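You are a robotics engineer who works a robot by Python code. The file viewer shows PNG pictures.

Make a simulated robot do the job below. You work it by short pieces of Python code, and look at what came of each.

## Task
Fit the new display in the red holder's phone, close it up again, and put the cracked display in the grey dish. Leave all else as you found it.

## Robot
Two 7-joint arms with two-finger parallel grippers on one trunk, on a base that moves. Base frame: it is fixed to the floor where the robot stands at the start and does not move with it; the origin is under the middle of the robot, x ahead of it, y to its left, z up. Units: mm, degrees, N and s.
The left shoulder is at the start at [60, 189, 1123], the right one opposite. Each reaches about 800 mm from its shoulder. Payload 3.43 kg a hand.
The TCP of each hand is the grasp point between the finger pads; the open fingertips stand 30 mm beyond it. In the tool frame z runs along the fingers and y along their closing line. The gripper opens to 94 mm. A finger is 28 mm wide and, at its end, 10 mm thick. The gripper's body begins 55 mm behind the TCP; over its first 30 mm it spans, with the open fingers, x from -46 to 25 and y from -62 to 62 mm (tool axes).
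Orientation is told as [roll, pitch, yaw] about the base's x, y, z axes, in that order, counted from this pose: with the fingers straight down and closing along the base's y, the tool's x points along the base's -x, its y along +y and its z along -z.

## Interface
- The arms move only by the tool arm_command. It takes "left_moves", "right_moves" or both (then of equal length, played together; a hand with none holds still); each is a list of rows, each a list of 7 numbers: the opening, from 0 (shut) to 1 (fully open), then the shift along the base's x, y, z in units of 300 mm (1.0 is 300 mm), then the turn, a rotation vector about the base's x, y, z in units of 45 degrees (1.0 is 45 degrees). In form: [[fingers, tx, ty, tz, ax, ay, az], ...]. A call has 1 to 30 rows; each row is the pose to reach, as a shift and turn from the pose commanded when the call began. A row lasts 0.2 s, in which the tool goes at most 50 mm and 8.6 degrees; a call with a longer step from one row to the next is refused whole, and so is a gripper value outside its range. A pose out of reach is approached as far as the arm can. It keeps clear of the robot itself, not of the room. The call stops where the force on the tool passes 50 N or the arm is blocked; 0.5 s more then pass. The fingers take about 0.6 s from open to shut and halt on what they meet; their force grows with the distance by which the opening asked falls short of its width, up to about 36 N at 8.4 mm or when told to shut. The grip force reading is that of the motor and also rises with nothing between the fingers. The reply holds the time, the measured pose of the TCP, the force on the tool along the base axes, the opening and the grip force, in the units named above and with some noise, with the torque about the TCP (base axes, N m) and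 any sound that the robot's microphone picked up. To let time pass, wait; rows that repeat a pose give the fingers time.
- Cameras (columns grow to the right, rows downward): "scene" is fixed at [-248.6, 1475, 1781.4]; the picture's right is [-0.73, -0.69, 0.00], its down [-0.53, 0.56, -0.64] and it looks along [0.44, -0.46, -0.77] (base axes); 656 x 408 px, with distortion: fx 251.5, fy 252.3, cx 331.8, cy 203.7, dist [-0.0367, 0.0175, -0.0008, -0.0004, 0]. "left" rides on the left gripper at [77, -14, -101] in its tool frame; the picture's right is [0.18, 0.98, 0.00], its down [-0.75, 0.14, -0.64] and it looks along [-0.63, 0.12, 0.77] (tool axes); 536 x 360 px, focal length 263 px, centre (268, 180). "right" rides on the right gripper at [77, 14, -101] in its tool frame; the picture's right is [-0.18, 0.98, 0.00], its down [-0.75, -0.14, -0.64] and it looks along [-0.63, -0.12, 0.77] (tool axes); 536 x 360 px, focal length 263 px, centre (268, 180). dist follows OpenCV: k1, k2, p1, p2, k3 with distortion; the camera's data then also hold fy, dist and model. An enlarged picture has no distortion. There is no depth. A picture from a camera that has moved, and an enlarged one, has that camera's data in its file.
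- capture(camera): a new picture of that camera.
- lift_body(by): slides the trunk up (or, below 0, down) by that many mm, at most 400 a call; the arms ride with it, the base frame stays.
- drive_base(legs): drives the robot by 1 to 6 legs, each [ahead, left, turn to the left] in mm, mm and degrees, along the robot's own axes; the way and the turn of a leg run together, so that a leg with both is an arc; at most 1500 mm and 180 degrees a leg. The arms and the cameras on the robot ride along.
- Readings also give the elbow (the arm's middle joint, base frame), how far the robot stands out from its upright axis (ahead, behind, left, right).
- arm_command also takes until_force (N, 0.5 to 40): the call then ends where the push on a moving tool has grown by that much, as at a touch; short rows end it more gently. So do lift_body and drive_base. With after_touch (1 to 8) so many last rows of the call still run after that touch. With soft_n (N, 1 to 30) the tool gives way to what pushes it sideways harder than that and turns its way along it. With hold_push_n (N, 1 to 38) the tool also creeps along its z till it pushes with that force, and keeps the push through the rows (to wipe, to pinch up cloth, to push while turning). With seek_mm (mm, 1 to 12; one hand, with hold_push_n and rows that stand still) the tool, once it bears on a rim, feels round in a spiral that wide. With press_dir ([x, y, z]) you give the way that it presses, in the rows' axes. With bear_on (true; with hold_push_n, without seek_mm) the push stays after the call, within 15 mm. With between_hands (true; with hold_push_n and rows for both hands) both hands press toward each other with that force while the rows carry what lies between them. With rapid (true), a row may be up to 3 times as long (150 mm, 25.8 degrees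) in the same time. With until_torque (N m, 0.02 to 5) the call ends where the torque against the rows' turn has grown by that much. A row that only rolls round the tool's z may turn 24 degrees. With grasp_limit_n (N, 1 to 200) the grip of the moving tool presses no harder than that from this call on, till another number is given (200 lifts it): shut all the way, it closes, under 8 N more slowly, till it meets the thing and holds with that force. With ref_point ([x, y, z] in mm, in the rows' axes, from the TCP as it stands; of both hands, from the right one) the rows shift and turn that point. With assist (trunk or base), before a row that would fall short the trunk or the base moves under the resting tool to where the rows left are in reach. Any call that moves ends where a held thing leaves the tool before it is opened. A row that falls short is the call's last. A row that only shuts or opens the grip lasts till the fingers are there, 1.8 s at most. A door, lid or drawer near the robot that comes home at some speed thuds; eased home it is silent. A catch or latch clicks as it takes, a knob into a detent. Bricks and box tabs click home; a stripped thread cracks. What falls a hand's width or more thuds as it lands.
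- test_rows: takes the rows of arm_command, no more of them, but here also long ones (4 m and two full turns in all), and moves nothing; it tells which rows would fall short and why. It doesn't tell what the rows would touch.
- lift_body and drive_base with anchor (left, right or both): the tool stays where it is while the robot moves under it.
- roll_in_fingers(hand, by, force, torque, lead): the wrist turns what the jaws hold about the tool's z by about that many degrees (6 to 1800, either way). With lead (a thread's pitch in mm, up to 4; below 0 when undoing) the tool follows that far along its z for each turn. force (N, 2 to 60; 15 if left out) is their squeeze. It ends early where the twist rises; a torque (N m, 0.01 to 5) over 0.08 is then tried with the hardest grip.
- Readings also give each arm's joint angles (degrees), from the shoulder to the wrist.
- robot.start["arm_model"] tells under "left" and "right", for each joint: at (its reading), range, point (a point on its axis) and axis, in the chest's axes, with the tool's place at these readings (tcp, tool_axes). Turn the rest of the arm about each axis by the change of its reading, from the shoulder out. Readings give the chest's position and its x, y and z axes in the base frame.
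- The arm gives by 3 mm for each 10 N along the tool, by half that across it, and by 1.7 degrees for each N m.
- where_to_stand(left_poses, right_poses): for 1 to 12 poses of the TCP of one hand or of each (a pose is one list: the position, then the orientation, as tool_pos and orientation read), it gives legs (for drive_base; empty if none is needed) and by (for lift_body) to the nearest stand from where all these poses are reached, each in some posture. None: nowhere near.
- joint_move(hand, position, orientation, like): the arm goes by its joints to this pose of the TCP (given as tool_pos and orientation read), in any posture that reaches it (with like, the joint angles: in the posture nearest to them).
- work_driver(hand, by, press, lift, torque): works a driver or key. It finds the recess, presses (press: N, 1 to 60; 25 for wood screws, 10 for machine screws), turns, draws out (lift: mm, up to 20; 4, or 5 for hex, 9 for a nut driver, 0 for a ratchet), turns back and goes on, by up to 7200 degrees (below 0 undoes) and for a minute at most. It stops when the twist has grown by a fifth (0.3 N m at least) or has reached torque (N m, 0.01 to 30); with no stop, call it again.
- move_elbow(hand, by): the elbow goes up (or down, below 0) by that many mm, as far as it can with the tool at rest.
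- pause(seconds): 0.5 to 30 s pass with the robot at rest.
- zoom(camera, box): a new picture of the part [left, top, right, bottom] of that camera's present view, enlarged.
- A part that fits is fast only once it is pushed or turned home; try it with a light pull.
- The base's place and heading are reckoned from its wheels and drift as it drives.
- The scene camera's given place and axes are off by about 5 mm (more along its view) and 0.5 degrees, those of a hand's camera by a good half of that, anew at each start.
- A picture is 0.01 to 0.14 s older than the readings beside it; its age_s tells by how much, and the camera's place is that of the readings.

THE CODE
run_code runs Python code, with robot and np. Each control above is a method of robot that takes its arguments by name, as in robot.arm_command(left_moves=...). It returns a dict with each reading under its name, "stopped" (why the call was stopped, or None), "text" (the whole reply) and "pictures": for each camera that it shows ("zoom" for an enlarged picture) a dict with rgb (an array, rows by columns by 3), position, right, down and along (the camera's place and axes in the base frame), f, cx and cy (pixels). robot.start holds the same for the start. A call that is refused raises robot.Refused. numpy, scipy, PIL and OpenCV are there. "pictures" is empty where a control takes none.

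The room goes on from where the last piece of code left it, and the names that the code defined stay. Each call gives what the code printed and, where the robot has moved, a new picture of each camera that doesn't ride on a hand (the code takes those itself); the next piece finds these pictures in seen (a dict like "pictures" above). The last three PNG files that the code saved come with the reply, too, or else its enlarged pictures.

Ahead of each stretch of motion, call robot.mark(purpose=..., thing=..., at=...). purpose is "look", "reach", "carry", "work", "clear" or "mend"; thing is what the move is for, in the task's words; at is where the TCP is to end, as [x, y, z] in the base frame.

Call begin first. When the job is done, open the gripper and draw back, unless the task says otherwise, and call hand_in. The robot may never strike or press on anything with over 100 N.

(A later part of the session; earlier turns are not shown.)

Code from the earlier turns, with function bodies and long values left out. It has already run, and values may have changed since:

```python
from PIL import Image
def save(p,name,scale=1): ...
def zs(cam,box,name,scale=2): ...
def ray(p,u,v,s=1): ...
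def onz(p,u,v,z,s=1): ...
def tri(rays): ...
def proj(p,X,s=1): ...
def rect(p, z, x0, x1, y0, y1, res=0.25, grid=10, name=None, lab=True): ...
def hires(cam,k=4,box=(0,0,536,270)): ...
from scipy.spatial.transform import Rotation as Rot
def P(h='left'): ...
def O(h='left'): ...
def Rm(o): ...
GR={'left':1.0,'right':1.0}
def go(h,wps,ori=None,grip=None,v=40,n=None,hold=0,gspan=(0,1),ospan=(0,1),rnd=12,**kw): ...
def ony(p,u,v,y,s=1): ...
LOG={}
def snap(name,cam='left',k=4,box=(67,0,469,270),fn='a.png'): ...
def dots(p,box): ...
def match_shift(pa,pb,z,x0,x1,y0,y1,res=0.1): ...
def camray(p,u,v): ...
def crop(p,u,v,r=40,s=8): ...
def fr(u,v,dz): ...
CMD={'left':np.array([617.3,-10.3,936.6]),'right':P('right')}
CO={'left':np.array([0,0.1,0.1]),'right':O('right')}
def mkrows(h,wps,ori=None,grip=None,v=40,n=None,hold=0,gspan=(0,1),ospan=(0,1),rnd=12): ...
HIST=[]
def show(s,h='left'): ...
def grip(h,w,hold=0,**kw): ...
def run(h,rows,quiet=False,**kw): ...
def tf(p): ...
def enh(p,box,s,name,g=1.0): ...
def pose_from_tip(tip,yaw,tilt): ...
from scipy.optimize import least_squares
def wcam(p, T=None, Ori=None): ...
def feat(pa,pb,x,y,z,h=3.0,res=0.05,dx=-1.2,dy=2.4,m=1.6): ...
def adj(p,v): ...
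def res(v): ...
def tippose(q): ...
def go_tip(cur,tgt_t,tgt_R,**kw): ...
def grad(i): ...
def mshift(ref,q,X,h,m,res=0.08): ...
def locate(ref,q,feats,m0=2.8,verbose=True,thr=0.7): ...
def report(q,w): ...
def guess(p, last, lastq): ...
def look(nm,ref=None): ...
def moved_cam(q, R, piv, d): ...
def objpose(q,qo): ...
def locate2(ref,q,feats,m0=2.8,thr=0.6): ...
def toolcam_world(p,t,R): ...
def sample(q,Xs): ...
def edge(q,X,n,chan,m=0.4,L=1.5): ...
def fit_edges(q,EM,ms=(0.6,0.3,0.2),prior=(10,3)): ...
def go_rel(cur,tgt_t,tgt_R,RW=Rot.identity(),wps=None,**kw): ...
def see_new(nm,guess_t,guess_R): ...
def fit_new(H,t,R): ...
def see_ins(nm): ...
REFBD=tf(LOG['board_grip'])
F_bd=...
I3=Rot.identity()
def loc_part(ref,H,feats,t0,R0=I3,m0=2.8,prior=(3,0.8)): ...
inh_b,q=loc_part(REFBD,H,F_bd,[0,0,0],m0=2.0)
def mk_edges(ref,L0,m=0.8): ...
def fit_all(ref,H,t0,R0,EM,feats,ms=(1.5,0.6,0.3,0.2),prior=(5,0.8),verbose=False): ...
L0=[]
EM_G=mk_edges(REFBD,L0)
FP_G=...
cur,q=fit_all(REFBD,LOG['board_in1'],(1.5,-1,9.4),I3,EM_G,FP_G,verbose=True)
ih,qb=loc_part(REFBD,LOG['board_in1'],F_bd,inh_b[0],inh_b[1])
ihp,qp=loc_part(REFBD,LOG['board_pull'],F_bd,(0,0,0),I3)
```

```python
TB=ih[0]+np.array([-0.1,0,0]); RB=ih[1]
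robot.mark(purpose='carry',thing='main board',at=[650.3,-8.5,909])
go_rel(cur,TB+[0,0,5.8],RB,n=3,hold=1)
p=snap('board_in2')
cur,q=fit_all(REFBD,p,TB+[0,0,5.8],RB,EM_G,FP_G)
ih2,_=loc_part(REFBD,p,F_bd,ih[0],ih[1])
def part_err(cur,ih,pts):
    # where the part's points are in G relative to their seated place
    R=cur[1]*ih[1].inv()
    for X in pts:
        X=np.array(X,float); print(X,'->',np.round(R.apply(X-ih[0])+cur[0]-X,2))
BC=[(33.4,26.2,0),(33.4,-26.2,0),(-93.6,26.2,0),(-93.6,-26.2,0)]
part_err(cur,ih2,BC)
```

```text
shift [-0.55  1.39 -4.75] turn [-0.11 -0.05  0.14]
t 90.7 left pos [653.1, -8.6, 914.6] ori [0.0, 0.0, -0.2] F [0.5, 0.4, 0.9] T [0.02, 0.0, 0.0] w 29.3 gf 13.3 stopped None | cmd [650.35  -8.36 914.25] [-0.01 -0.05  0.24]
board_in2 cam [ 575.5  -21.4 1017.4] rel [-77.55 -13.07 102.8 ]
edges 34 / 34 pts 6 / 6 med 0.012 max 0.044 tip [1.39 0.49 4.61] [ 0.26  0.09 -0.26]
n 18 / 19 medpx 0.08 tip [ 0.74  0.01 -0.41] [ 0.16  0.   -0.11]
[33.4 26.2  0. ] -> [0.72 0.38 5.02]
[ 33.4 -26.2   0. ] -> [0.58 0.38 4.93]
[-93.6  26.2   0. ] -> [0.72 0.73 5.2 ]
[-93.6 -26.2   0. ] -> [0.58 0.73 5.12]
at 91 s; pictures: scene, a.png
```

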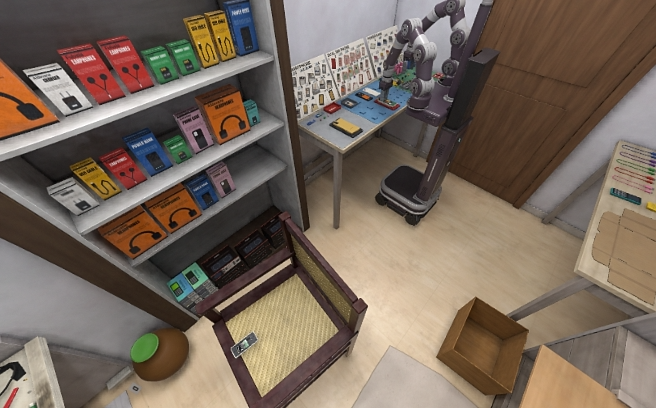

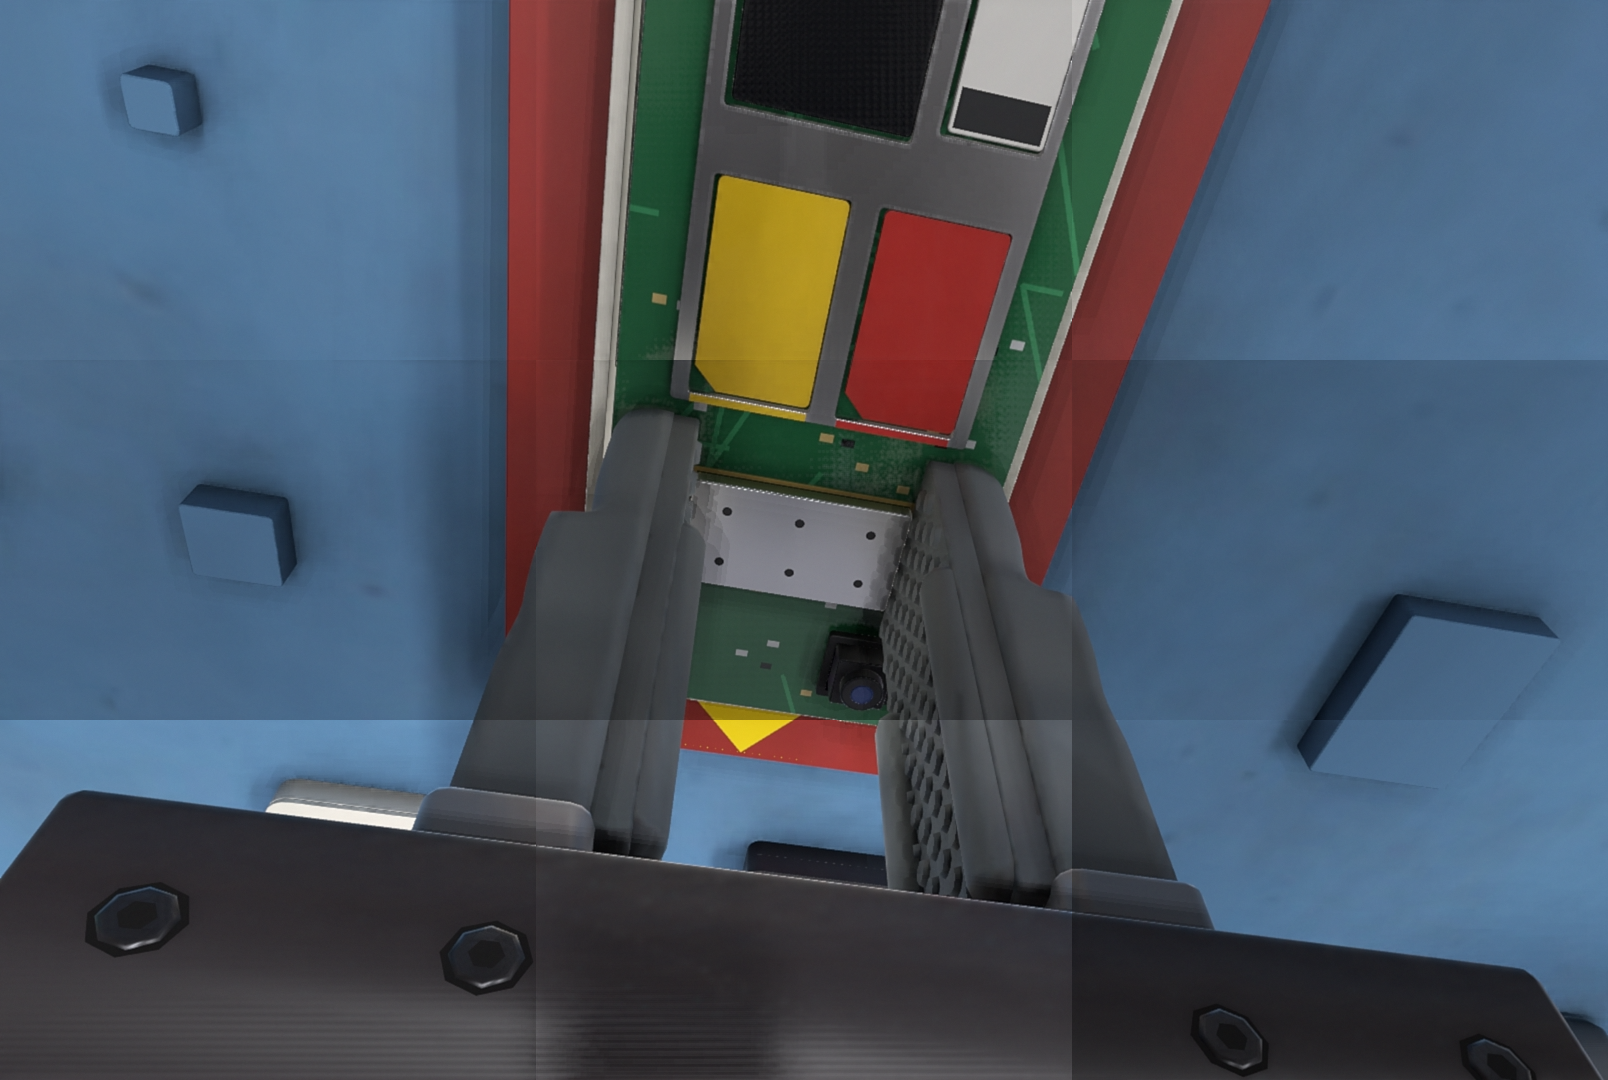

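```python
s=HIST[-1][3]; print([k for k in s.keys()])
for i,(h,c,o,s) in enumerate(HIST):
    if i>=13: print(i,np.round(c,1),s['left_joint angles'] if 'left_joint angles' in s else None, s.get('chest position'), s.get('chest axes')[0] if s.get('chest axes') else None, s.get('robot x, y, heading'), s['time'])
print(robot.start['arm_model']['left'])
```

```text
['stopped', 'text', 'time', 'left_tool_pos', 'left_orientation', 'left_force', 'left_torque', 'left_grip_width', 'left_gripper_force', 'left_joint angles', 'left_elbow', 'right_tool_pos', 'right_orientation', 'right_force', 'right_torque', 'right_grip_width', 'right_gripper_force', 'right_joint angles', 'right_elbow', "left joints allow a turn about the tool's z of", 'trunk travel left (down, up)', 'robot x, y, heading', 'stands out', 'chest position', 'chest axes', 'pictures']
13 [612.   -9.5 955. ] [-24.8, 11.5, 21.5, 122.2, 0.2, 24.6, 24.3] [287.5, -73.4, 1122.7] [1.0, 0.0004, -0.001] [287.0, -76.8, 0.0] 28.3
14 [652.   -9.5 916. ] [-21.8, 21.6, 22.9, 113.5, 0.5, 21.6, 20.9] [287.9, -73.4, 1122.7] [1.0, 0.0004, -0.0013] [287.0, -76.8, 0.0] 30.0
15 [650.2  -9.8 909.3] [-22.0, 22.3, 23.6, 113.4, 0.5, 20.4, 21.5] [287.9, -73.3, 1122.7] [1.0, 0.0004, -0.0013] [287.0, -76.8, 0.0] 31.8
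16 [650.2  -9.8 909.3] [-22.0, 22.4, 23.5, 113.3, 0.6, 20.6, 21.5] [287.5, -73.5, 1122.7] [1.0, 0.0003, -0.001] [287.0, -76.8, 0.0] 32.5
17 [650.2  -9.8 918.3] [-22.0, 21.2, 22.8, 113.6, 0.5, 22.1, 21.6] [287.8, -73.4, 1122.7] [1.0, 0.0004, -0.0012] [287.0, -76.8, 0.0] 34.6
18 [834.  108.5 906. ] [-0.5, 48.2, 11.0, 76.5, 0.4, 44.2, 0.3] [289.0, -73.9, 1122.0] [1.0, 0.0004, -0.0018] [287.0, -76.8, 0.0] 37.5
19 [834.  108.5 900.8] [-0.5, 48.7, 11.1, 76.3, 0.4, 43.7, 0.3] [288.9, -74.0, 1122.0] [1.0, 0.0004, -0.0018] [287.0, -76.8, 0.0] 39.0
20 [834.  108.5 900.8] [-0.5, 48.8, 11.1, 76.1, 0.4, 43.9, 0.3] [288.9, -73.9, 1122.0] [1.0, 0.0004, -0.0018] [287.0, -76.8, 0.0] 39.7
21 [632.   -9.6 945. ] [-23.1, 14.2, 23.9, 116.7, 0.5, 24.9, 22.8] [286.9, -75.2, 1123.2] [1.0, 0.0004, -0.0012] [287.0, -76.8, 0.0] 42.5
22 [647.4   1.2 925.3] [-13.0, 8.4, 41.1, 105.8, 28.9, 25.1, -103.0] [286.9, -75.1, 1123.2] [1.0, 0.0004, -0.0011] [287.0, -76.8, 0.0] 46.5
23 [645.5   2.5 912.8] [-13.4, 8.8, 43.4, 105.2, 31.0, 22.4, -105.7] [286.8, -75.1, 1123.2] [1.0, 0.0004, -0.0011] [287.0, -76.8, 0.0] 47.6
24 [645.3   3.  905. ] [-12.8, 9.0, 44.2, 104.5, 31.8, 22.5, -107.4] [287.4, -74.9, 1122.0] [1.0, 0.0003, -0.0006] [287.0, -76.8, 0.0] 49.5
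25 [645.6   2.8 904.4] [-12.8, 9.7, 43.6, 104.3, 31.0, 23.2, -106.5] [287.1, -74.6, 1122.0] [1.0, 0.0004, -0.0004] [287.0, -76.8, 0.0] 50.7
26 [645.6   3.2 913.4] [-13.1, 8.4, 43.7, 105.2, 31.1, 22.8, -106.4] [287.5, -75.0, 1122.0] [1.0, 0.0004, -0.0012] [287.0, -76.8, 0.0] 53.2
27 [645.6  12.2 919.7] [-11.4, 7.4, 43.2, 105.8, 29.9, 23.9, -106.8] [287.5, -75.0, 1122.0] [1.0, 0.0004, -0.0011] [287.0, -76.8, 0.0] 55.6
28 [645.6  12.6 917.9] [-11.3, 7.5, 43.5, 105.8, 30.2, 23.6, -107.1] [287.5, -74.9, 1122.0] [1.0, 0.0004, -0.0011] [287.0, -76.8, 0.0] 56.8
29 [645.6  12.6 917.9] [-11.4, 7.4, 43.4, 105.9, 30.1, 23.7, -107.0] [287.5, -75.0, 1122.0] [1.0, 0.0004, -0.0011] [287.0, -76.8, 0.0] 57.4
30 [646.1  -3.1 909.6] [-21.4, 15.0, 35.4, 106.8, 0.0, 23.1, -68.7] [287.5, -75.1, 1122.0] [1.0, 0.0003, -0.0011] [287.0, -76.8, 0.0] 59.4
31 [646.1  -3.1 909.6] [-21.3, 15.3, 35.2, 106.5, 0.1, 23.5, -68.8] [287.4, -75.1, 1122.0] [1.0, 0.0004, -0.001] [287.0, -76.8, 0.0] 60.5
32 [812.  180.7 901.6] [11.9, 42.2, 22.1, 72.5, 12.4, 45.9, -111.1] [287.7, -72.8, 1121.9] [1.0, 0.0004, -0.0017] [287.0, -76.8, 0.0] 63.6
33 [812.  180.7 898.2] [12.0, 42.6, 22.2, 72.3, 12.4, 45.5, -111.3] [287.7, -72.8, 1121.9] [1.0, 0.0004, -0.0017] [287.0, -76.8, 0.0] 64.8
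34 [812.  180.7 898.2] [12.0, 42.6, 22.2, 72.3, 12.4, 45.5, -111.3] [287.7, -72.8, 1121.9] [1.0, 0.0004, -0.0017] [287.0, -76.8, 0.0] 65.4
35 [674.2 113.3 909. ] [-0.1, 15.4, 36.1, 104.7, 0.4, 24.0, -106.0] [287.1, -74.3, 1122.6] [1.0, 0.0004, -0.0011] [287.0, -76.8, 0.0] 67.7
36 [672.  113.7 901.3] [-0.2, 15.9, 36.9, 104.8, -0.5, 22.5, -105.2] [287.2, -74.4, 1122.6] [1.0, 0.0004, -0.0012] [287.0, -76.8, 0.0] 69.4
37 [672.2 113.7 900.4] [-0.2, 16.2, 36.8, 104.5, -0.5, 22.7, -105.2] [287.3, -74.3, 1122.6] [1.0, 0.0004, -0.0013] [287.0, -76.8, 0.0] 70.7
38 [646.2  -9.5 914.3] [-22.6, 14.0, 36.0, 105.7, -0.8, 24.7, -66.6] [287.3, -74.7, 1122.6] [1.0, 0.0004, -0.0013] [287.0, -76.8, 0.0] 72.8
39 [646.9 -10.1 906.7] [-22.6, 15.1, 36.5, 105.1, -0.7, 23.5, -66.7] [287.0, -74.7, 1122.7] [1.0, 0.0004, -0.0011] [287.0, -76.8, 0.0] 74.0
40 [645.6  -9.6 907.3] [-22.6, 14.9, 36.5, 105.3, -0.7, 23.5, -66.8] [287.0, -74.7, 1122.6] [1.0, 0.0003, -0.0011] [287.0, -76.8, 0.0] 75.1
41 [646.   -9.6 906.9] [-22.5, 15.1, 36.5, 105.1, 0.2, 23.7, -67.6] [287.0, -74.6, 1122.6] [1.0, 0.0004, -0.0011] [287.0, -76.8, 0.0] 76.2
42 [646.   -9.  907.2] [-22.3, 15.0, 36.5, 105.2, 0.4, 23.5, -68.0] [287.1, -75.7, 1123.4] [1.0, 0.0003, -0.0011] [287.0, -76.9, 0.0] 77.0
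43 [646.   -8.9 907.6] [-22.3, 15.0, 36.5, 105.2, 0.4, 23.5, -68.1] [287.1, -75.7, 1123.4] [1.0, 0.0003, -0.0011] [287.0, -76.8, 0.0] 77.5
44 [646.   -8.9 907.6] [-22.3, 14.9, 36.6, 105.3, 0.3, 23.4, -68.0] [286.9, -75.7, 1123.4] [1.0, 0.0004, -0.001] [287.0, -76.8, 0.0] 78.1
45 [646.   -8.9 929.6] [-22.3, 12.4, 34.7, 106.2, 0.3, 27.1, -68.0] [287.1, -75.4, 1123.4] [1.0, 0.0004, -0.0012] [287.0, -76.8, 0.0] 79.4
46 [834.  108.5 908. ] [-0.7, 43.7, 20.7, 69.4, 0.2, 46.1, 0.8] [289.0, -74.4, 1122.1] [1.0, 0.0004, -0.0018] [287.0, -76.8, 0.0] 83.8
47 [833.7 109.1 900. ] [-0.7, 44.0, 21.1, 69.5, -0.2, 45.0, 1.1] [288.9, -74.4, 1122.1] [1.0, 0.0004, -0.0017] [287.0, -76.8, 0.0] 85.4
48 [833.7 109.1 900. ] [-0.7, 44.2, 21.1, 69.4, -0.2, 45.2, 1.1] [289.0, -74.3, 1122.1] [1.0, 0.0004, -0.0018] [287.0, -76.8, 0.0] 86.4
49 [650.9  -9.8 919. ] [-22.3, 13.7, 35.7, 105.0, 0.0, 25.5, 22.2] [287.1, -74.5, 1122.0] [1.0, 0.0004, -0.0011] [287.0, -76.8, 0.0] 89.7
50 [650.3  -8.4 914.2] [-21.9, 14.4, 36.1, 104.7, 0.0, 24.7, 21.7] [287.2, -74.5, 1122.0] [1.0, 0.0004, -0.0012] [287.0, -76.8, 0.0] 90.7
{'at': [-3.18, 14.18, 0.96, 109.84, -0.01, 55.01, 3.18], 'range': [[-129.0, 129.0], [-18.0, 155.0], [-26.0, 95.0], [2.0, 147.0], [-164.0, 164.0], [-115.0, 55.0], [-172.0, 172.0]], 'point': [[58.8, 188.9, -99.5], [58.7, 188.9, 0.5], [97.3, 186.7, 154.4], [172.0, 182.6, 298.7], [262.7, 177.5, 277.6], [413.3, 169.2, 172.3], [413.4, 169.2, 102.3]], 'axis': [[-0.0012, 0.0001, 1.0], [0.0555, 0.9985, 0.0], [0.0555, 0.9985, 0.0], [0.0555, 0.9985, 0.0], [-0.8187, 0.0455, 0.5724], [0.0556, 0.9985, 0.0001], [-0.0013, 0.0, 1.0]], 'slides': [False, False, False, False, False, False, False], 'tcp': [413.5, 169.2, -32.7], 'tool_axes': [[-1.0, 0.0001, -0.0013], [0.0001, 1.0, 0.0], [0.0013, 0.0, -1.0]]}
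at 91 s; pictures: none, as the robot has not moved
```

```python
AM=robot.start['arm_model']['left']
def fk(s):
    qj=np.array(s['left_joint angles']); t=np.array(AM['tcp'],float); R=Rot.identity()
    for j in range(6,-1,-1):
        ax=np.array(AM['axis'][j]); ax/=np.linalg.norm(ax); r=Rot.from_rotvec(ax*(qj[j]-AM['at'][j]),degrees=True); p0=np.array(AM['point'][j])
        t=r.apply(t-p0)+p0; R=r*R
    A=np.array(s['chest axes']).T
    return A@t+np.array(s['chest position']), (Rot.from_matrix(A)*R)
for i,(h,c,o,s) in enumerate(HIST):
    t,R=fk(s); print(i,np.round(c,1),'fk-cmd',np.round(t-c,1),'read-cmd',np.round(np.array(s['left_tool_pos'])-c,1),'F',s['left_force'])
```

```text
0 [621.4  -9.9 914. ] fk-cmd [-0.2 -0.5  0.7] read-cmd [ 1.6 -0.7 -0.5] F [0.2, 0.2, 0.3]
1 [621.4  -9.9 914. ] fk-cmd [-1.   0.9  0.5] read-cmd [ 1.   0.9 -1.3] F [-1.0, 2.7, 0.5]
2 [621.4  -9.5 921. ] fk-cmd [-0.8 -0.5  0. ] read-cmd [ 1.3 -0.8 -1.5] F [-0.8, -0.2, 0.0]
3 [803. -68. 899.] fk-cmd [ 2.1 -1.1  0.9] read-cmd [ 1.9 -0.7 -0.9] F [-0.4, -0.4, -0.5]
4 [804.3 -69.1 892.4] fk-cmd [0.9 1.  1.6] read-cmd [-0.2  0.   0. ] F [-1.1, 0.0, 0.0]
5 [803.  -68.  893.5] fk-cmd [ 2.  -1.   1.1] read-cmd [ 0.6 -1.6 -1. ] F [-0.2, 0.3, 0.4]
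6 [606.   -9.5 966. ] fk-cmd [-0.4  0.1 -1.1] read-cmd [-0.3  0.2 -1.3] F [-0.4, -0.3, -0.1]
7 [621.4  -9.5 913.6] fk-cmd [-0.3  0.  -1.4] read-cmd [ 0.6 -0.8 -1.2] F [0.5, 0.2, -1.5]
8 [621.4  -9.5 913.6] fk-cmd [ 0.4  0.7 -1.1] read-cmd [ 2.   0.2 -0.8] F [2.1, 1.4, 1.4]
9 [621.4  -9.4 924. ] fk-cmd [ 0.1 -0.3 -0.1] read-cmd [ 0.6 -0.4 -0.8] F [-0.4, 0.7, -0.5]
10 [803.  24. 902.] fk-cmd [1.  0.6 1.3] read-cmd [0.3 0.3 0.2] F [0.1, -1.7, -0.2]
11 [803.   24.  895.7] fk-cmd [-0.5  0.1  1.1] read-cmd [-0.3  0.4 -0.9] F [-0.1, 1.3, -0.2]
12 [803.   24.  895.7] fk-cmd [ 0.8 -0.3  1.7] read-cmd [ 0.8 -0.9 -0.2] F [-0.5, 0.2, 0.7]
13 [612.   -9.5 955. ] fk-cmd [-0.2  2.1  2. ] read-cmd [0.1 1.2 1.3] F [-0.2, -0.6, 0.2]
14 [652.   -9.5 916. ] fk-cmd [0.  2.3 0.8] read-cmd [0.2 1.4 0.7] F [0.4, 0.5, 0.4]
15 [650.2  -9.8 909.3] fk-cmd [-0.4  2.3  0.5] read-cmd [ 0.9  0.2 -0.8] F [0.4, -0.1, 0.1]
16 [650.2  -9.8 909.3] fk-cmd [-0.4  1.8  0.7] read-cmd [ 0.5  0.1 -0.7] F [0.0, 0.1, 1.5]
17 [650.2  -9.8 918.3] fk-cmd [0.8 1.6 1.1] read-cmd [1.6 0.6 0.7] F [0.3, -0.4, 0.1]
18 [834.  108.5 906. ] fk-cmd [-0.1  1.4 -1. ] read-cmd [ 0.1  0.9 -0.4] F [-0.2, -0.2, 0.2]
19 [834.  108.5 900.8] fk-cmd [0.5 1.3 0. ] read-cmd [ 0.2  0.2 -1.1] F [-0.2, -0.8, -1.0]
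20 [834.  108.5 900.8] fk-cmd [ 0.7  1.4 -0.1] read-cmd [ 0.6  0.2 -1. ] F [0.1, 0.0, -0.4]
21 [632.   -9.6 945. ] fk-cmd [0.  0.4 1. ] read-cmd [2.1 1.2 0.1] F [0.6, 0.4, 0.5]
22 [647.4   1.2 925.3] fk-cmd [-0.1  0.   0.3] read-cmd [1.1 0.3 0.6] F [0.4, -0.1, -0.7]
23 [645.5   2.5 912.8] fk-cmd [-0.1 -1.3  0.4] read-cmd [ 0.9  0.1 -0.9] F [-0.4, -0.1, -0.7]
24 [645.3   3.  905. ] fk-cmd [1.5 0.6 4. ] read-cmd [1.  0.5 4.1] F [1.7, -0.8, 11.4]
25 [645.6   2.8 904.4] fk-cmd [0.9 0.8 4.3] read-cmd [0.7 0.7 4.4] F [-0.3, 0.9, 14.8]
26 [645.6   3.2 913.4] fk-cmd [-0.6 -0.7 -0.7] read-cmd [ 1.1 -0.3 -0.6] F [-0.2, 1.1, -0.4]
27 [645.6  12.2 919.7] fk-cmd [ 0.5 -0.8 -0.5] read-cmd [ 1.2 -0.2 -1.8] F [0.2, -0.5, 0.2]
28 [645.6  12.6 917.9] fk-cmd [-0.4 -0.2 -0.8] read-cmd [-0.5 -0.5 -1.1] F [-0.8, 0.1, -0.2]
29 [645.6  12.6 917.9] fk-cmd [-0.7 -0.9 -0. ] read-cmd [-1.  -0.7 -0.8] F [0.5, 0.2, 0.0]
30 [646.1  -3.1 909.6] fk-cmd [-0.9 -0.1 -0.3] read-cmd [ 0.8  0.1 -0.4] F [-0.2, 0.3, 0.1]
31 [646.1  -3.1 909.6] fk-cmd [ 0.2 -0.1 -0.3] read-cmd [ 1.5 -0.5 -1.2] F [-0.7, 0.1, -0.4]
32 [812.  180.7 901.6] fk-cmd [-1.4  1.2 -0.4] read-cmd [ 0.7  1.2 -0.2] F [-0.3, 0.5, 0.4]
33 [812.  180.7 898.2] fk-cmd [-1.   2.3 -0.3] read-cmd [-0.5  0.9 -0.6] F [0.5, -0.3, 0.7]
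34 [812.  180.7 898.2] fk-cmd [-1.   2.3 -0.3] read-cmd [-0.9  1.  -0.6] F [0.4, 0.0, 0.3]
35 [674.2 113.3 909. ] fk-cmd [-0.3  0.3  0.2] read-cmd [ 0.6 -0.8 -0.5] F [0.7, -0.1, 0.8]
36 [672.  113.7 901.3] fk-cmd [-0.5  0.5  0.8] read-cmd [ 0.8 -0.  -0.1] F [-0.9, -0.2, 0.5]
37 [672.2 113.7 900.4] fk-cmd [0.5 0.7 1.2] read-cmd [ 1.2 -0.7  0.1] F [0.4, -0.1, 0.7]
38 [646.2  -9.5 914.3] fk-cmd [-0.9  0.6  0.9] read-cmd [ 0.9  1.5 -0.1] F [-0.2, 0.3, -0.2]
39 [646.9 -10.1 906.7] fk-cmd [-0.4  0.4  1.4] read-cmd [-0.  -0.1  1.1] F [0.2, -0.5, 2.6]
40 [645.6  -9.6 907.3] fk-cmd [0.2 0.2 1.3] read-cmd [0.8 0.4 0.2] F [0.6, 0.3, 0.0]
41 [646.   -9.6 906.9] fk-cmd [-0.5 -0.4  1.1] read-cmd [ 2.1 -0.4 -0.2] F [0.5, 0.4, 3.0]
42 [646.   -9.  907.2] fk-cmd [ 0.3 -1.4  1.9] read-cmd [ 1.  -0.7 -0.3] F [0.4, -1.6, 2.2]
43 [646.   -8.9 907.6] fk-cmd [ 0.3 -1.5  1.5] read-cmd [ 0.9 -0.7 -0.7] F [1.8, -1.0, 2.7]
44 [646.   -8.9 907.6] fk-cmd [-0.5 -1.   1.4] read-cmd [ 0.6 -0.4 -0.5] F [-1.6, -0.9, 1.3]
45 [646.   -8.9 929.6] fk-cmd [ 0.3 -1.1  0.8] read-cmd [ 2.3 -1.4 -0.8] F [-0.3, -0.6, -1.2]
46 [834.  108.5 908. ] fk-cmd [ 0.8 -0.3 -1. ] read-cmd [ 1.6  0.1 -1.2] F [-0.7, 0.3, -0.2]
47 [833.7 109.1 900. ] fk-cmd [0.8 0.2 1.6] read-cmd [-0.5 -0.2  0.6] F [-0.7, -1.0, 1.0]
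48 [833.7 109.1 900. ] fk-cmd [0.1 0.2 0.2] read-cmd [-0.4 -0.2  0.6] F [0.0, 0.9, -0.5]
49 [650.9  -9.8 919. ] fk-cmd [-0.6 -0.6  0.7] read-cmd [ 0.6 -1.3  0.4] F [0.8, 0.0, -0.5]
50 [650.3  -8.4 914.2] fk-cmd [1.  0.1 0.1] read-cmd [ 2.8 -0.2  0.4] F [0.5, 0.4, 0.9]
at 91 s; pictures: none, as the robot has not moved
```

```python
print(LOG['board_touch']['w'],LOG['board_re']['w'])
def hand_for(ih,C,Cn,rpy):
    Rp=Rot.from_euler('xyz',rpy,degrees=True)
    return Rp.apply(ih[0]-np.array(C))+np.array(Cn), Rp*ih[1]
def rows_for(cur,poses,g=None):
    t,R=cur; tcp0=t+R.apply([0,0,30.]); rows=[]
    for tt,RR in poses:
        d=tt+RR.apply([0,0,30.])-tcp0; rv=(RR*R.inv()).as_rotvec(degrees=True)
        rows.append([float(GR['left'] if g is None else g)]+list(map(float,d/300))+list(map(float,rv/45)))
    return rows
Cb=np.array([33.45,-26.5,-1.2])
PA=[hand_for(ih2,Cb,(Cb[0]-0.3,Cb[1]+0.7,4.0),(0.9,0.6,0)),
    hand_for(ih2,Cb,(Cb[0]-1.1,Cb[1]+1.0,3.8),(1.8,1.2,0)),
    hand_for(ih2,Cb,(Cb[0]-1.1,Cb[1]+1.0,3.0),(2.2,1.4,0)),
    hand_for(ih2,Cb,(Cb[0]-1.1,Cb[1]+1.0,2.55),(2.2,1.4,0))]
rows=rows_for(cur,PA); print(np.round(np.array(rows)[:,1:4]*300,2),np.round(np.array(rows)[:,4:]*45,2))
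robot.mark(purpose='carry',thing='main board',at=[650.3,-8.5,909])
run('left',rows)
p=snap('board_in3')
cur,q=fit_all(REFBD,p,PA[-1][0],PA[-1][1],EM_G,FP_G)
ih3,_=loc_part(REFBD,p,F_bd,ih2[0],ih2[1])
part_err(cur,ih3,BC)
```

```text
31.5 37.0
[[-0.66 -0.21  0.93]
 [-1.12 -0.41  1.47]
 [-1.01 -0.63  0.96]
 [-1.01 -0.63  0.51]] [[0.81 0.52 0.15]
 [1.71 1.11 0.14]
 [2.11 1.31 0.13]
 [2.11 1.31 0.13]]
t 91.6 left pos [651.2, -8.6, 914.1] ori [1.9, 1.3, 0.3] F [0.4, 0.1, 0.5] T [0.0, -0.05, 0.02] w 29.3 gf 14.1 stopped None | cmd [649.34  -8.99 914.76] [2.11 1.25 0.4 ]
board_in3 cam [ 575.9  -25.6 1018.3] rel [-77.73 -13.2  102.96]
edges 34 / 34 pts 6 / 6 med 0.02 max 0.116 tip [-0.31  1.11  6.11] [2.13 1.12 0.26]
n 18 / 19 medpx 0.08 tip [ 0.74  0.02 -0.4 ] [ 0.16  0.   -0.11]
[33.4 26.2  0. ] -> [-1.2   1.27  6.78]
[ 33.4 -26.2   0. ] -> [-0.9   1.31  4.97]
[-93.6  26.2   0. ] -> [-1.18  0.45  9.25]
[-93.6 -26.2   0. ] -> [-0.87  0.48  7.44]
at 92 s; pictures: scene, a.png
```

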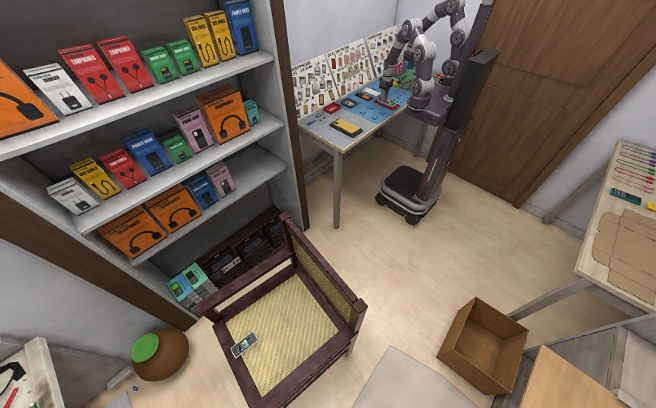

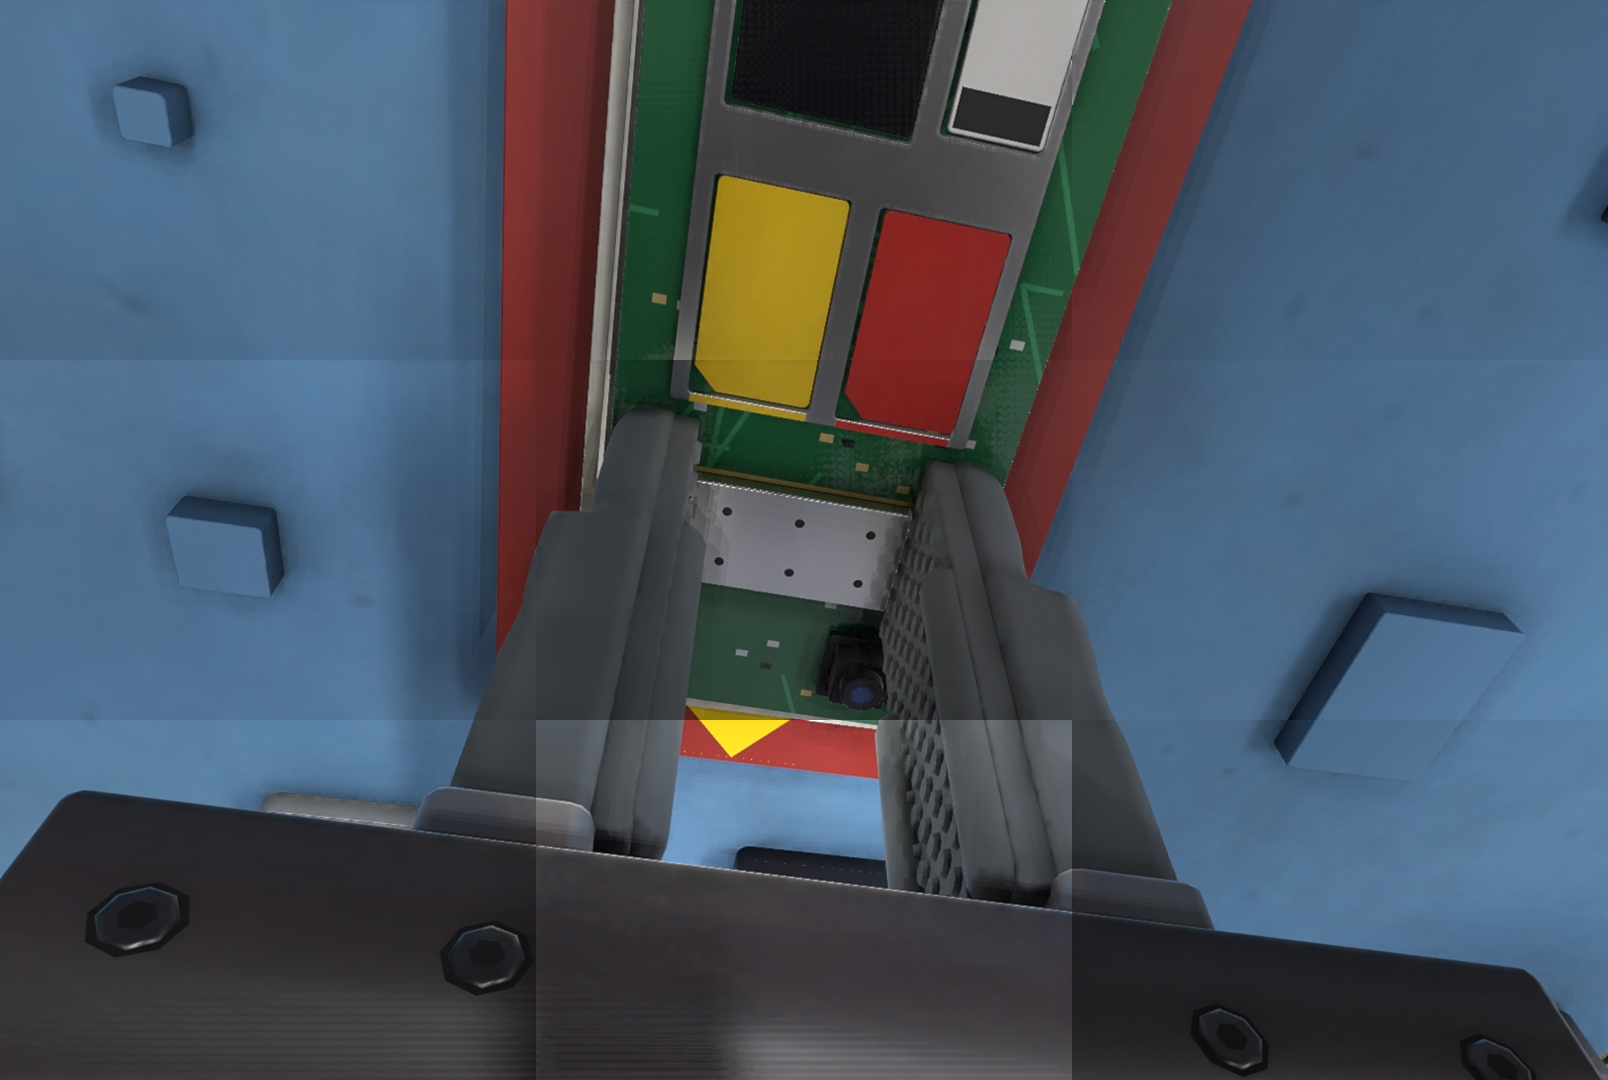

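```python
OFF=np.array([649.2,-8.7,909.0]); OOFF=np.array([0.1,-0.03,-0.27])
def cur_mean():
    R=Rot.from_euler('xyz',CO['left']+OOFF,degrees=True)
    return (CMD['left']-OFF+[0,0,30.])-R.apply([0,0,30.]),R
cm=cur_mean(); print(cm[0],cm[1].as_euler('xyz',degrees=True))
SEQ=[((-1.0,1.0,2.7),(2.2,1.4)),((-0.9,0.9,2.25),(2.2,1.4)),((0,0,2.25),(2.2,1.4)),((0.75,-0.8,2.25),(2.1,1.35)),
     ((0.75,-0.8,2.2),(1.4,1.05)),((0.75,-0.8,2.1),(0.7,0.7)),((0.65,-0.7,1.9),(0.1,0.35)),((0.45,-0.45,1.7),(0.0,0.15))]
PB=[hand_for(ih3,Cb,(Cb[0]+a[0],Cb[1]+a[1],a[2]),(b[0],b[1],0)) for a,b in SEQ]
rows=rows_for(cm,PB); print(np.round(np.array(rows)[:,1:4]*300,2),np.round(np.array(rows)[:,4:]*45,2))
run('left',rows)
p=snap('board_in4')
cur,q=fit_all(REFBD,p,PB[-1][0],PB[-1][1],EM_G,FP_G)
ih4,_=loc_part(REFBD,p,F_bd,ih3[0],ih3[1])
part_err(cur,ih4,BC)
```

```text
[-0.5   0.86  5.79] [2.21 1.22 0.13]
[[ 0.39  0.02 -0.48]
 [ 0.49 -0.08 -0.93]
 [ 1.39 -0.98 -0.93]
 [ 2.11 -1.72 -1.  ]
 [ 1.94 -1.34 -1.53]
 [ 1.74 -0.95 -2.14]
 [ 1.44 -0.53 -2.81]
 [ 1.14 -0.23 -3.17]] [[ 0.15  0.19 -0.24]
 [ 0.15  0.19 -0.24]
 [ 0.15  0.19 -0.24]
 [ 0.05  0.14 -0.24]
 [-0.65 -0.16 -0.23]
 [-1.35 -0.52 -0.22]
 [-1.95 -0.87 -0.21]
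 [-2.05 -1.07 -0.22]]
t 93.3 left pos [651.8, -9.3, 912.2] ori [0.0, 0.3, -0.2] F [-0.9, -1.3, 0.0] T [-0.01, 0.01, 0.04] w 29.3 gf 13.6 stopped None | cmd [650.48  -9.22 911.58] [0.05 0.19 0.15]
board_in4 cam [ 575.5  -22.3 1015. ] rel [-76.79 -13.27 102.4 ]
edges 34 / 34 pts 6 / 6 med 0.009 max 0.043 tip [0.88 0.36 2.56] [ 0.38  0.41 -0.28]
n 18 / 19 medpx 0.12 tip [ 0.74  0.02 -0.39] [ 0.14 -0.09 -0.31]
[33.4 26.2  0. ] -> [0.13 0.35 2.78]
[ 33.4 -26.2   0. ] -> [0.16 0.35 2.56]
[-93.6  26.2   0. ] -> [0.13 0.28 3.87]
[-93.6 -26.2   0. ] -> [0.16 0.28 3.65]
at 93 s; pictures: scene, a.png
```

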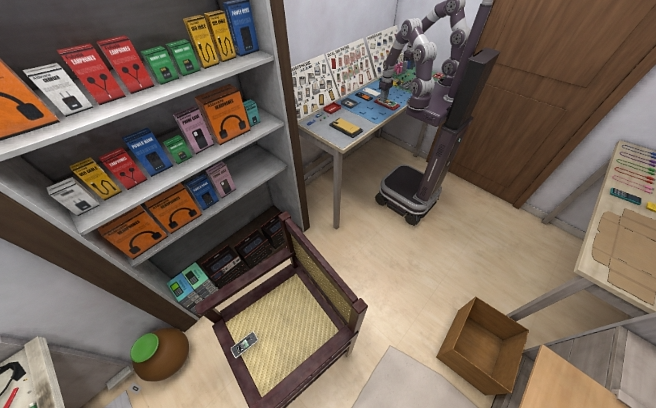

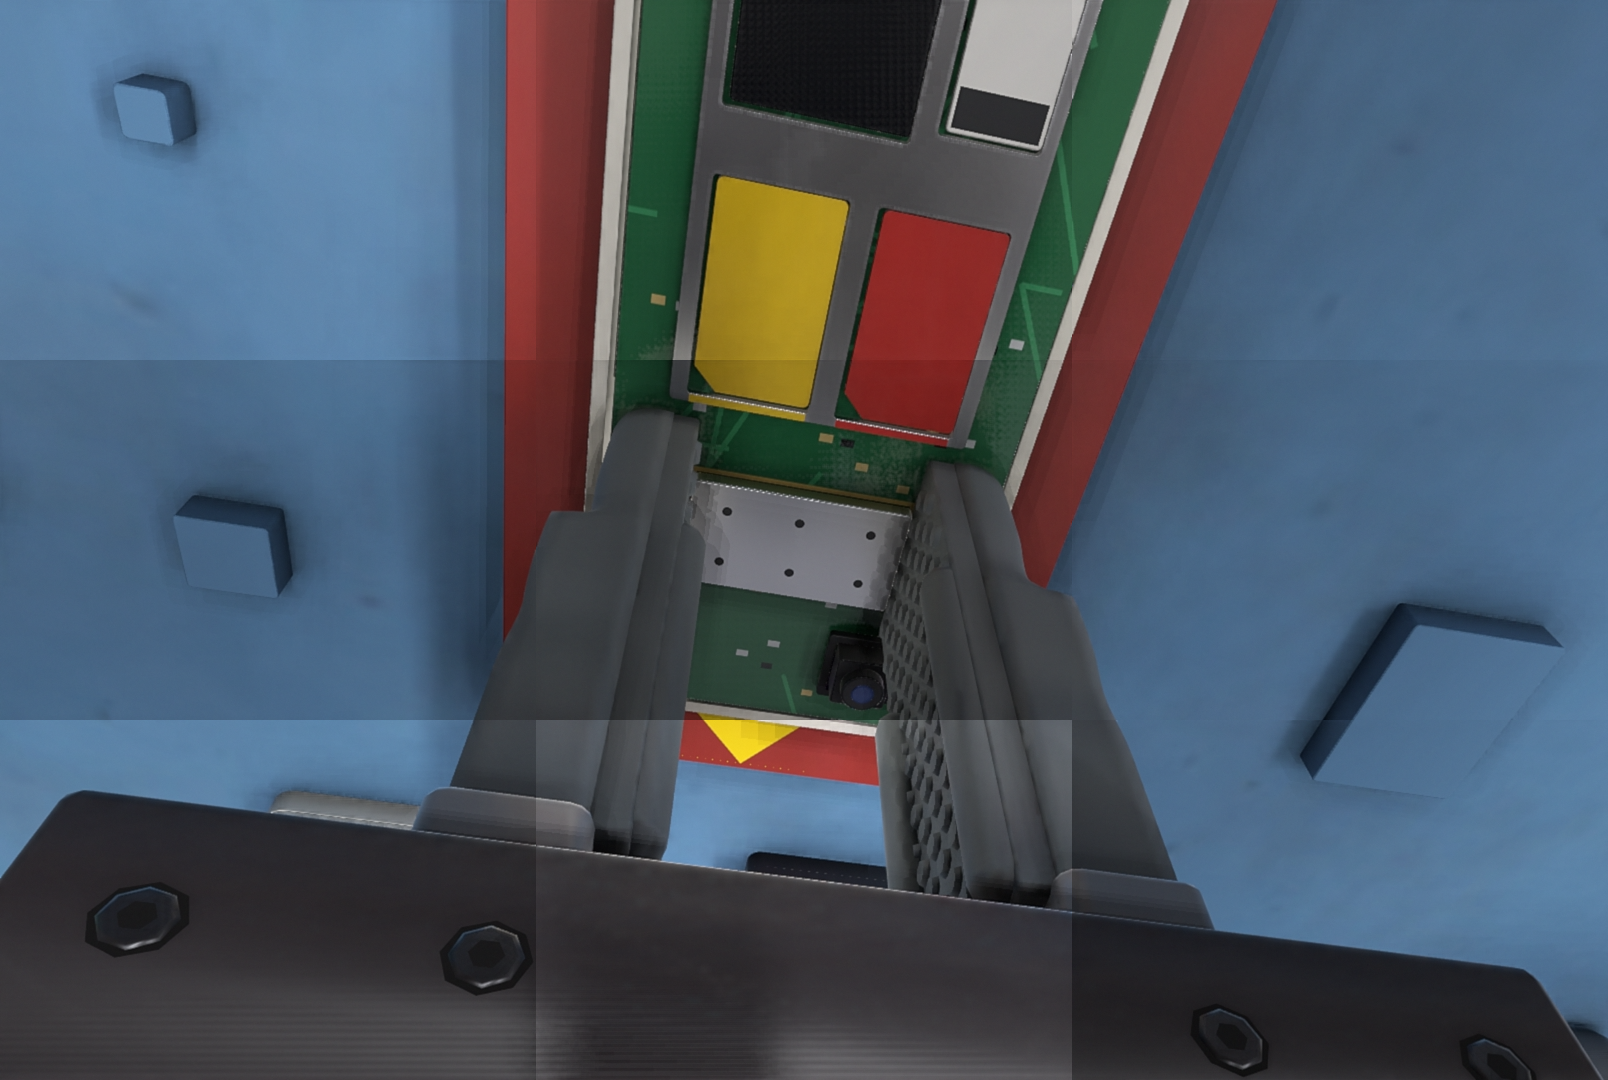

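```python
e=CMD['left']+np.array([-0.35,-0.25,-2.9]); o=CO['left']+np.array([-0.15,-0.35,0])
s=go('left',[e],ori=o,n=3,until_force=4)
if s['stopped']: CO['left']=o
p=snap('board_in5')
cur,q=fit_all(REFBD,p,ih4[0],ih4[1],EM_G,FP_G)
ih5,_=loc_part(REFBD,p,F_bd,ih4[0],ih4[1])
part_err(cur,ih5,BC)
```

```text
!! z taken from reading
t 94.2 left pos [651.8, -9.3, 912.1] ori [0.0, 0.4, -0.2] F [-1.4, -1.6, -0.8] T [-0.01, 0.0, 0.0] w 29.3 gf 13.4 stopped stopped in row 2 (left hand): the force on the tool changed by as much as was asked; the commanded pose now lies on the row's line, as far along as the tool got | cmd [650.13  -9.47 913.14] [0.05 0.19 0.15]
   >> stopped in row 2 (left hand): the force on the tool changed by as much as was asked; the commanded pose now lies on the row's line, as far along as the tool got
board_in5 cam [ 575.6  -22.3 1014.9] rel [-76.87 -13.27 102.27]
edges 34 / 34 pts 6 / 6 med 0.01 max 0.042 tip [0.9  0.45 2.53] [ 0.22  0.42 -0.25]
n 18 / 19 medpx 0.13 tip [ 0.74  0.03 -0.39] [ 0.11  0.08 -0.36]
[33.4 26.2  0. ] -> [0.11 0.48 2.78]
[ 33.4 -26.2   0. ] -> [0.21 0.48 2.68]
[-93.6  26.2   0. ] -> [0.11 0.25 3.52]
[-93.6 -26.2   0. ] -> [0.21 0.25 3.42]
at 94 s; pictures: scene, a.png
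```

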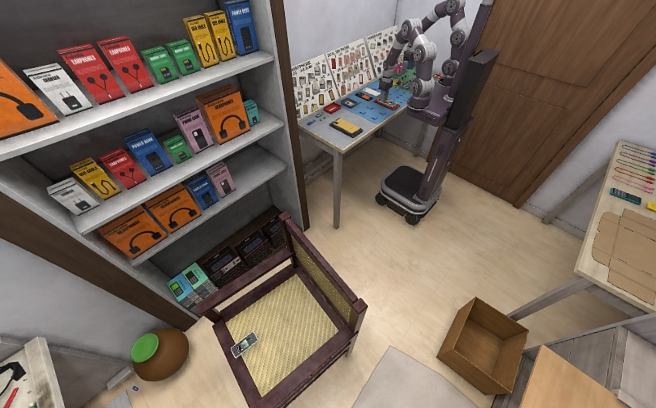

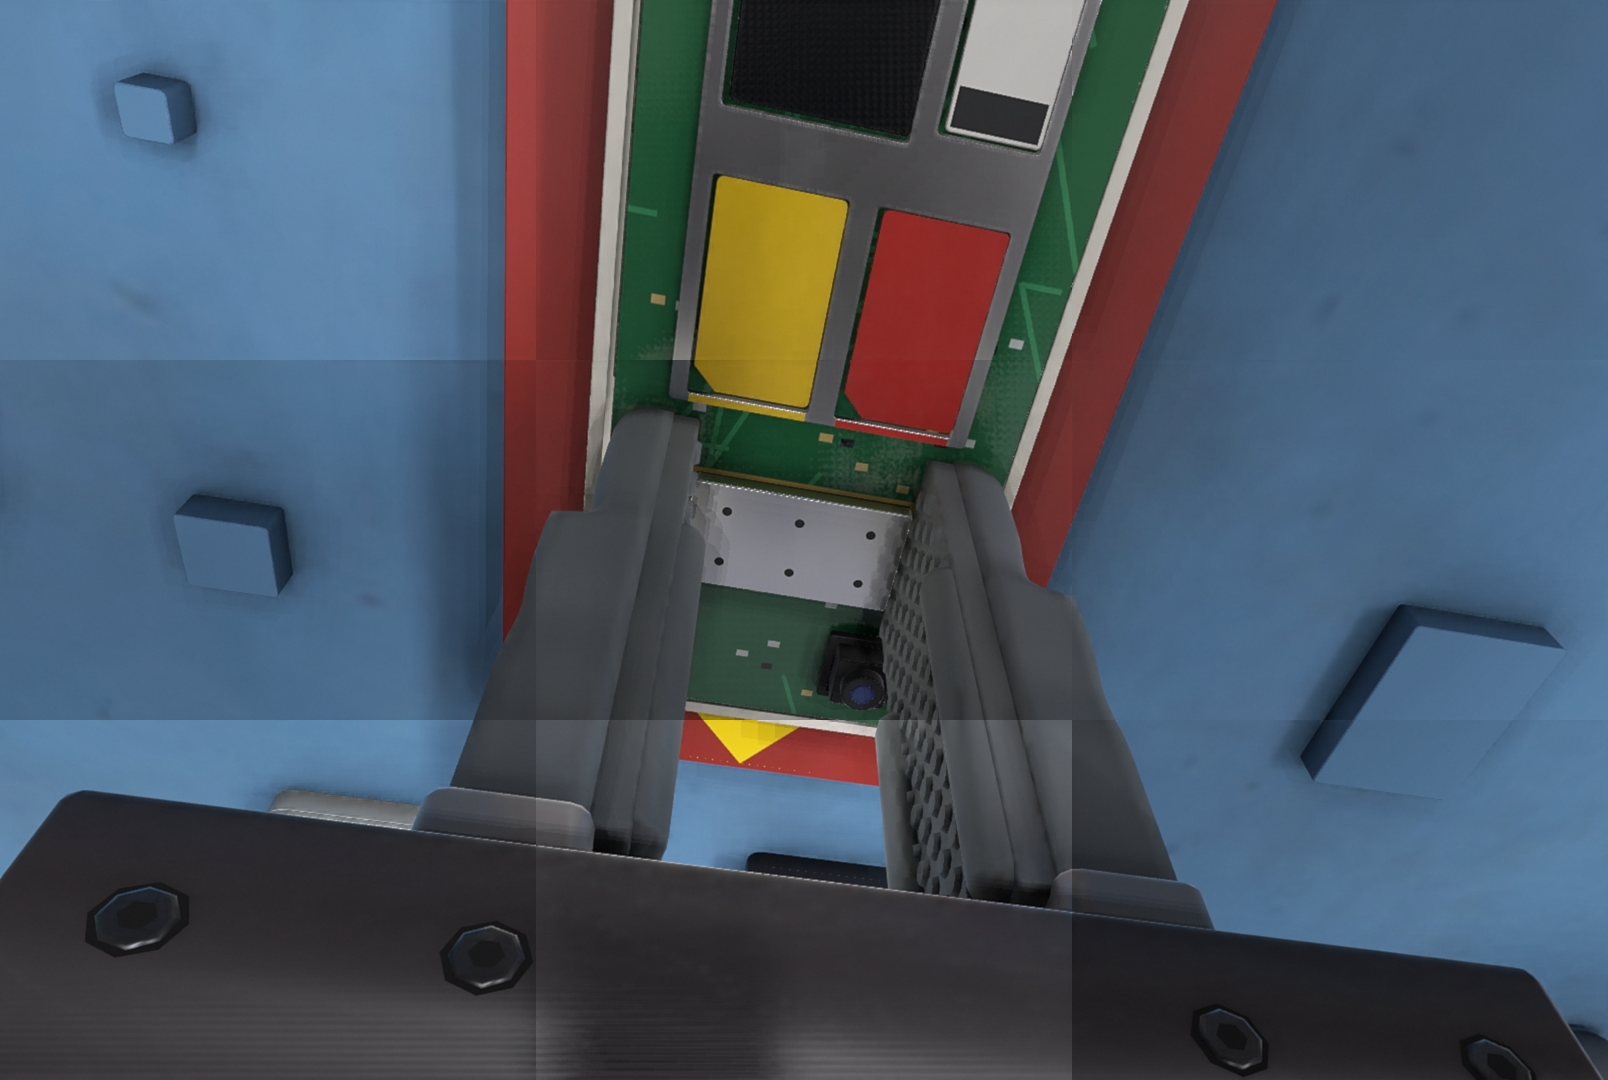

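```python
CMD['left']=np.array([650.47,-9.23,911.5]); CO['left']=np.array([0.05,0.18,0.15])
for k in ['board_hover6','disp_hover6','ins8','board_re']: print(k,LOG[k]['rgb'].shape)
Image.fromarray(LOG['disp_hover6']['rgb']).save('a.png')
Image.fromarray(LOG['board_hover6']['rgb']).save('b.png')
Image.fromarray(LOG['ins8']['rgb']).save('c.png')
```

```text
board_hover6 (1440, 1074, 3)
disp_hover6 (1440, 1074, 3)
ins8 (1080, 1608, 3)
board_re (1080, 1608, 3)
at 94 s; pictures: a.png, b.png, c.png
```

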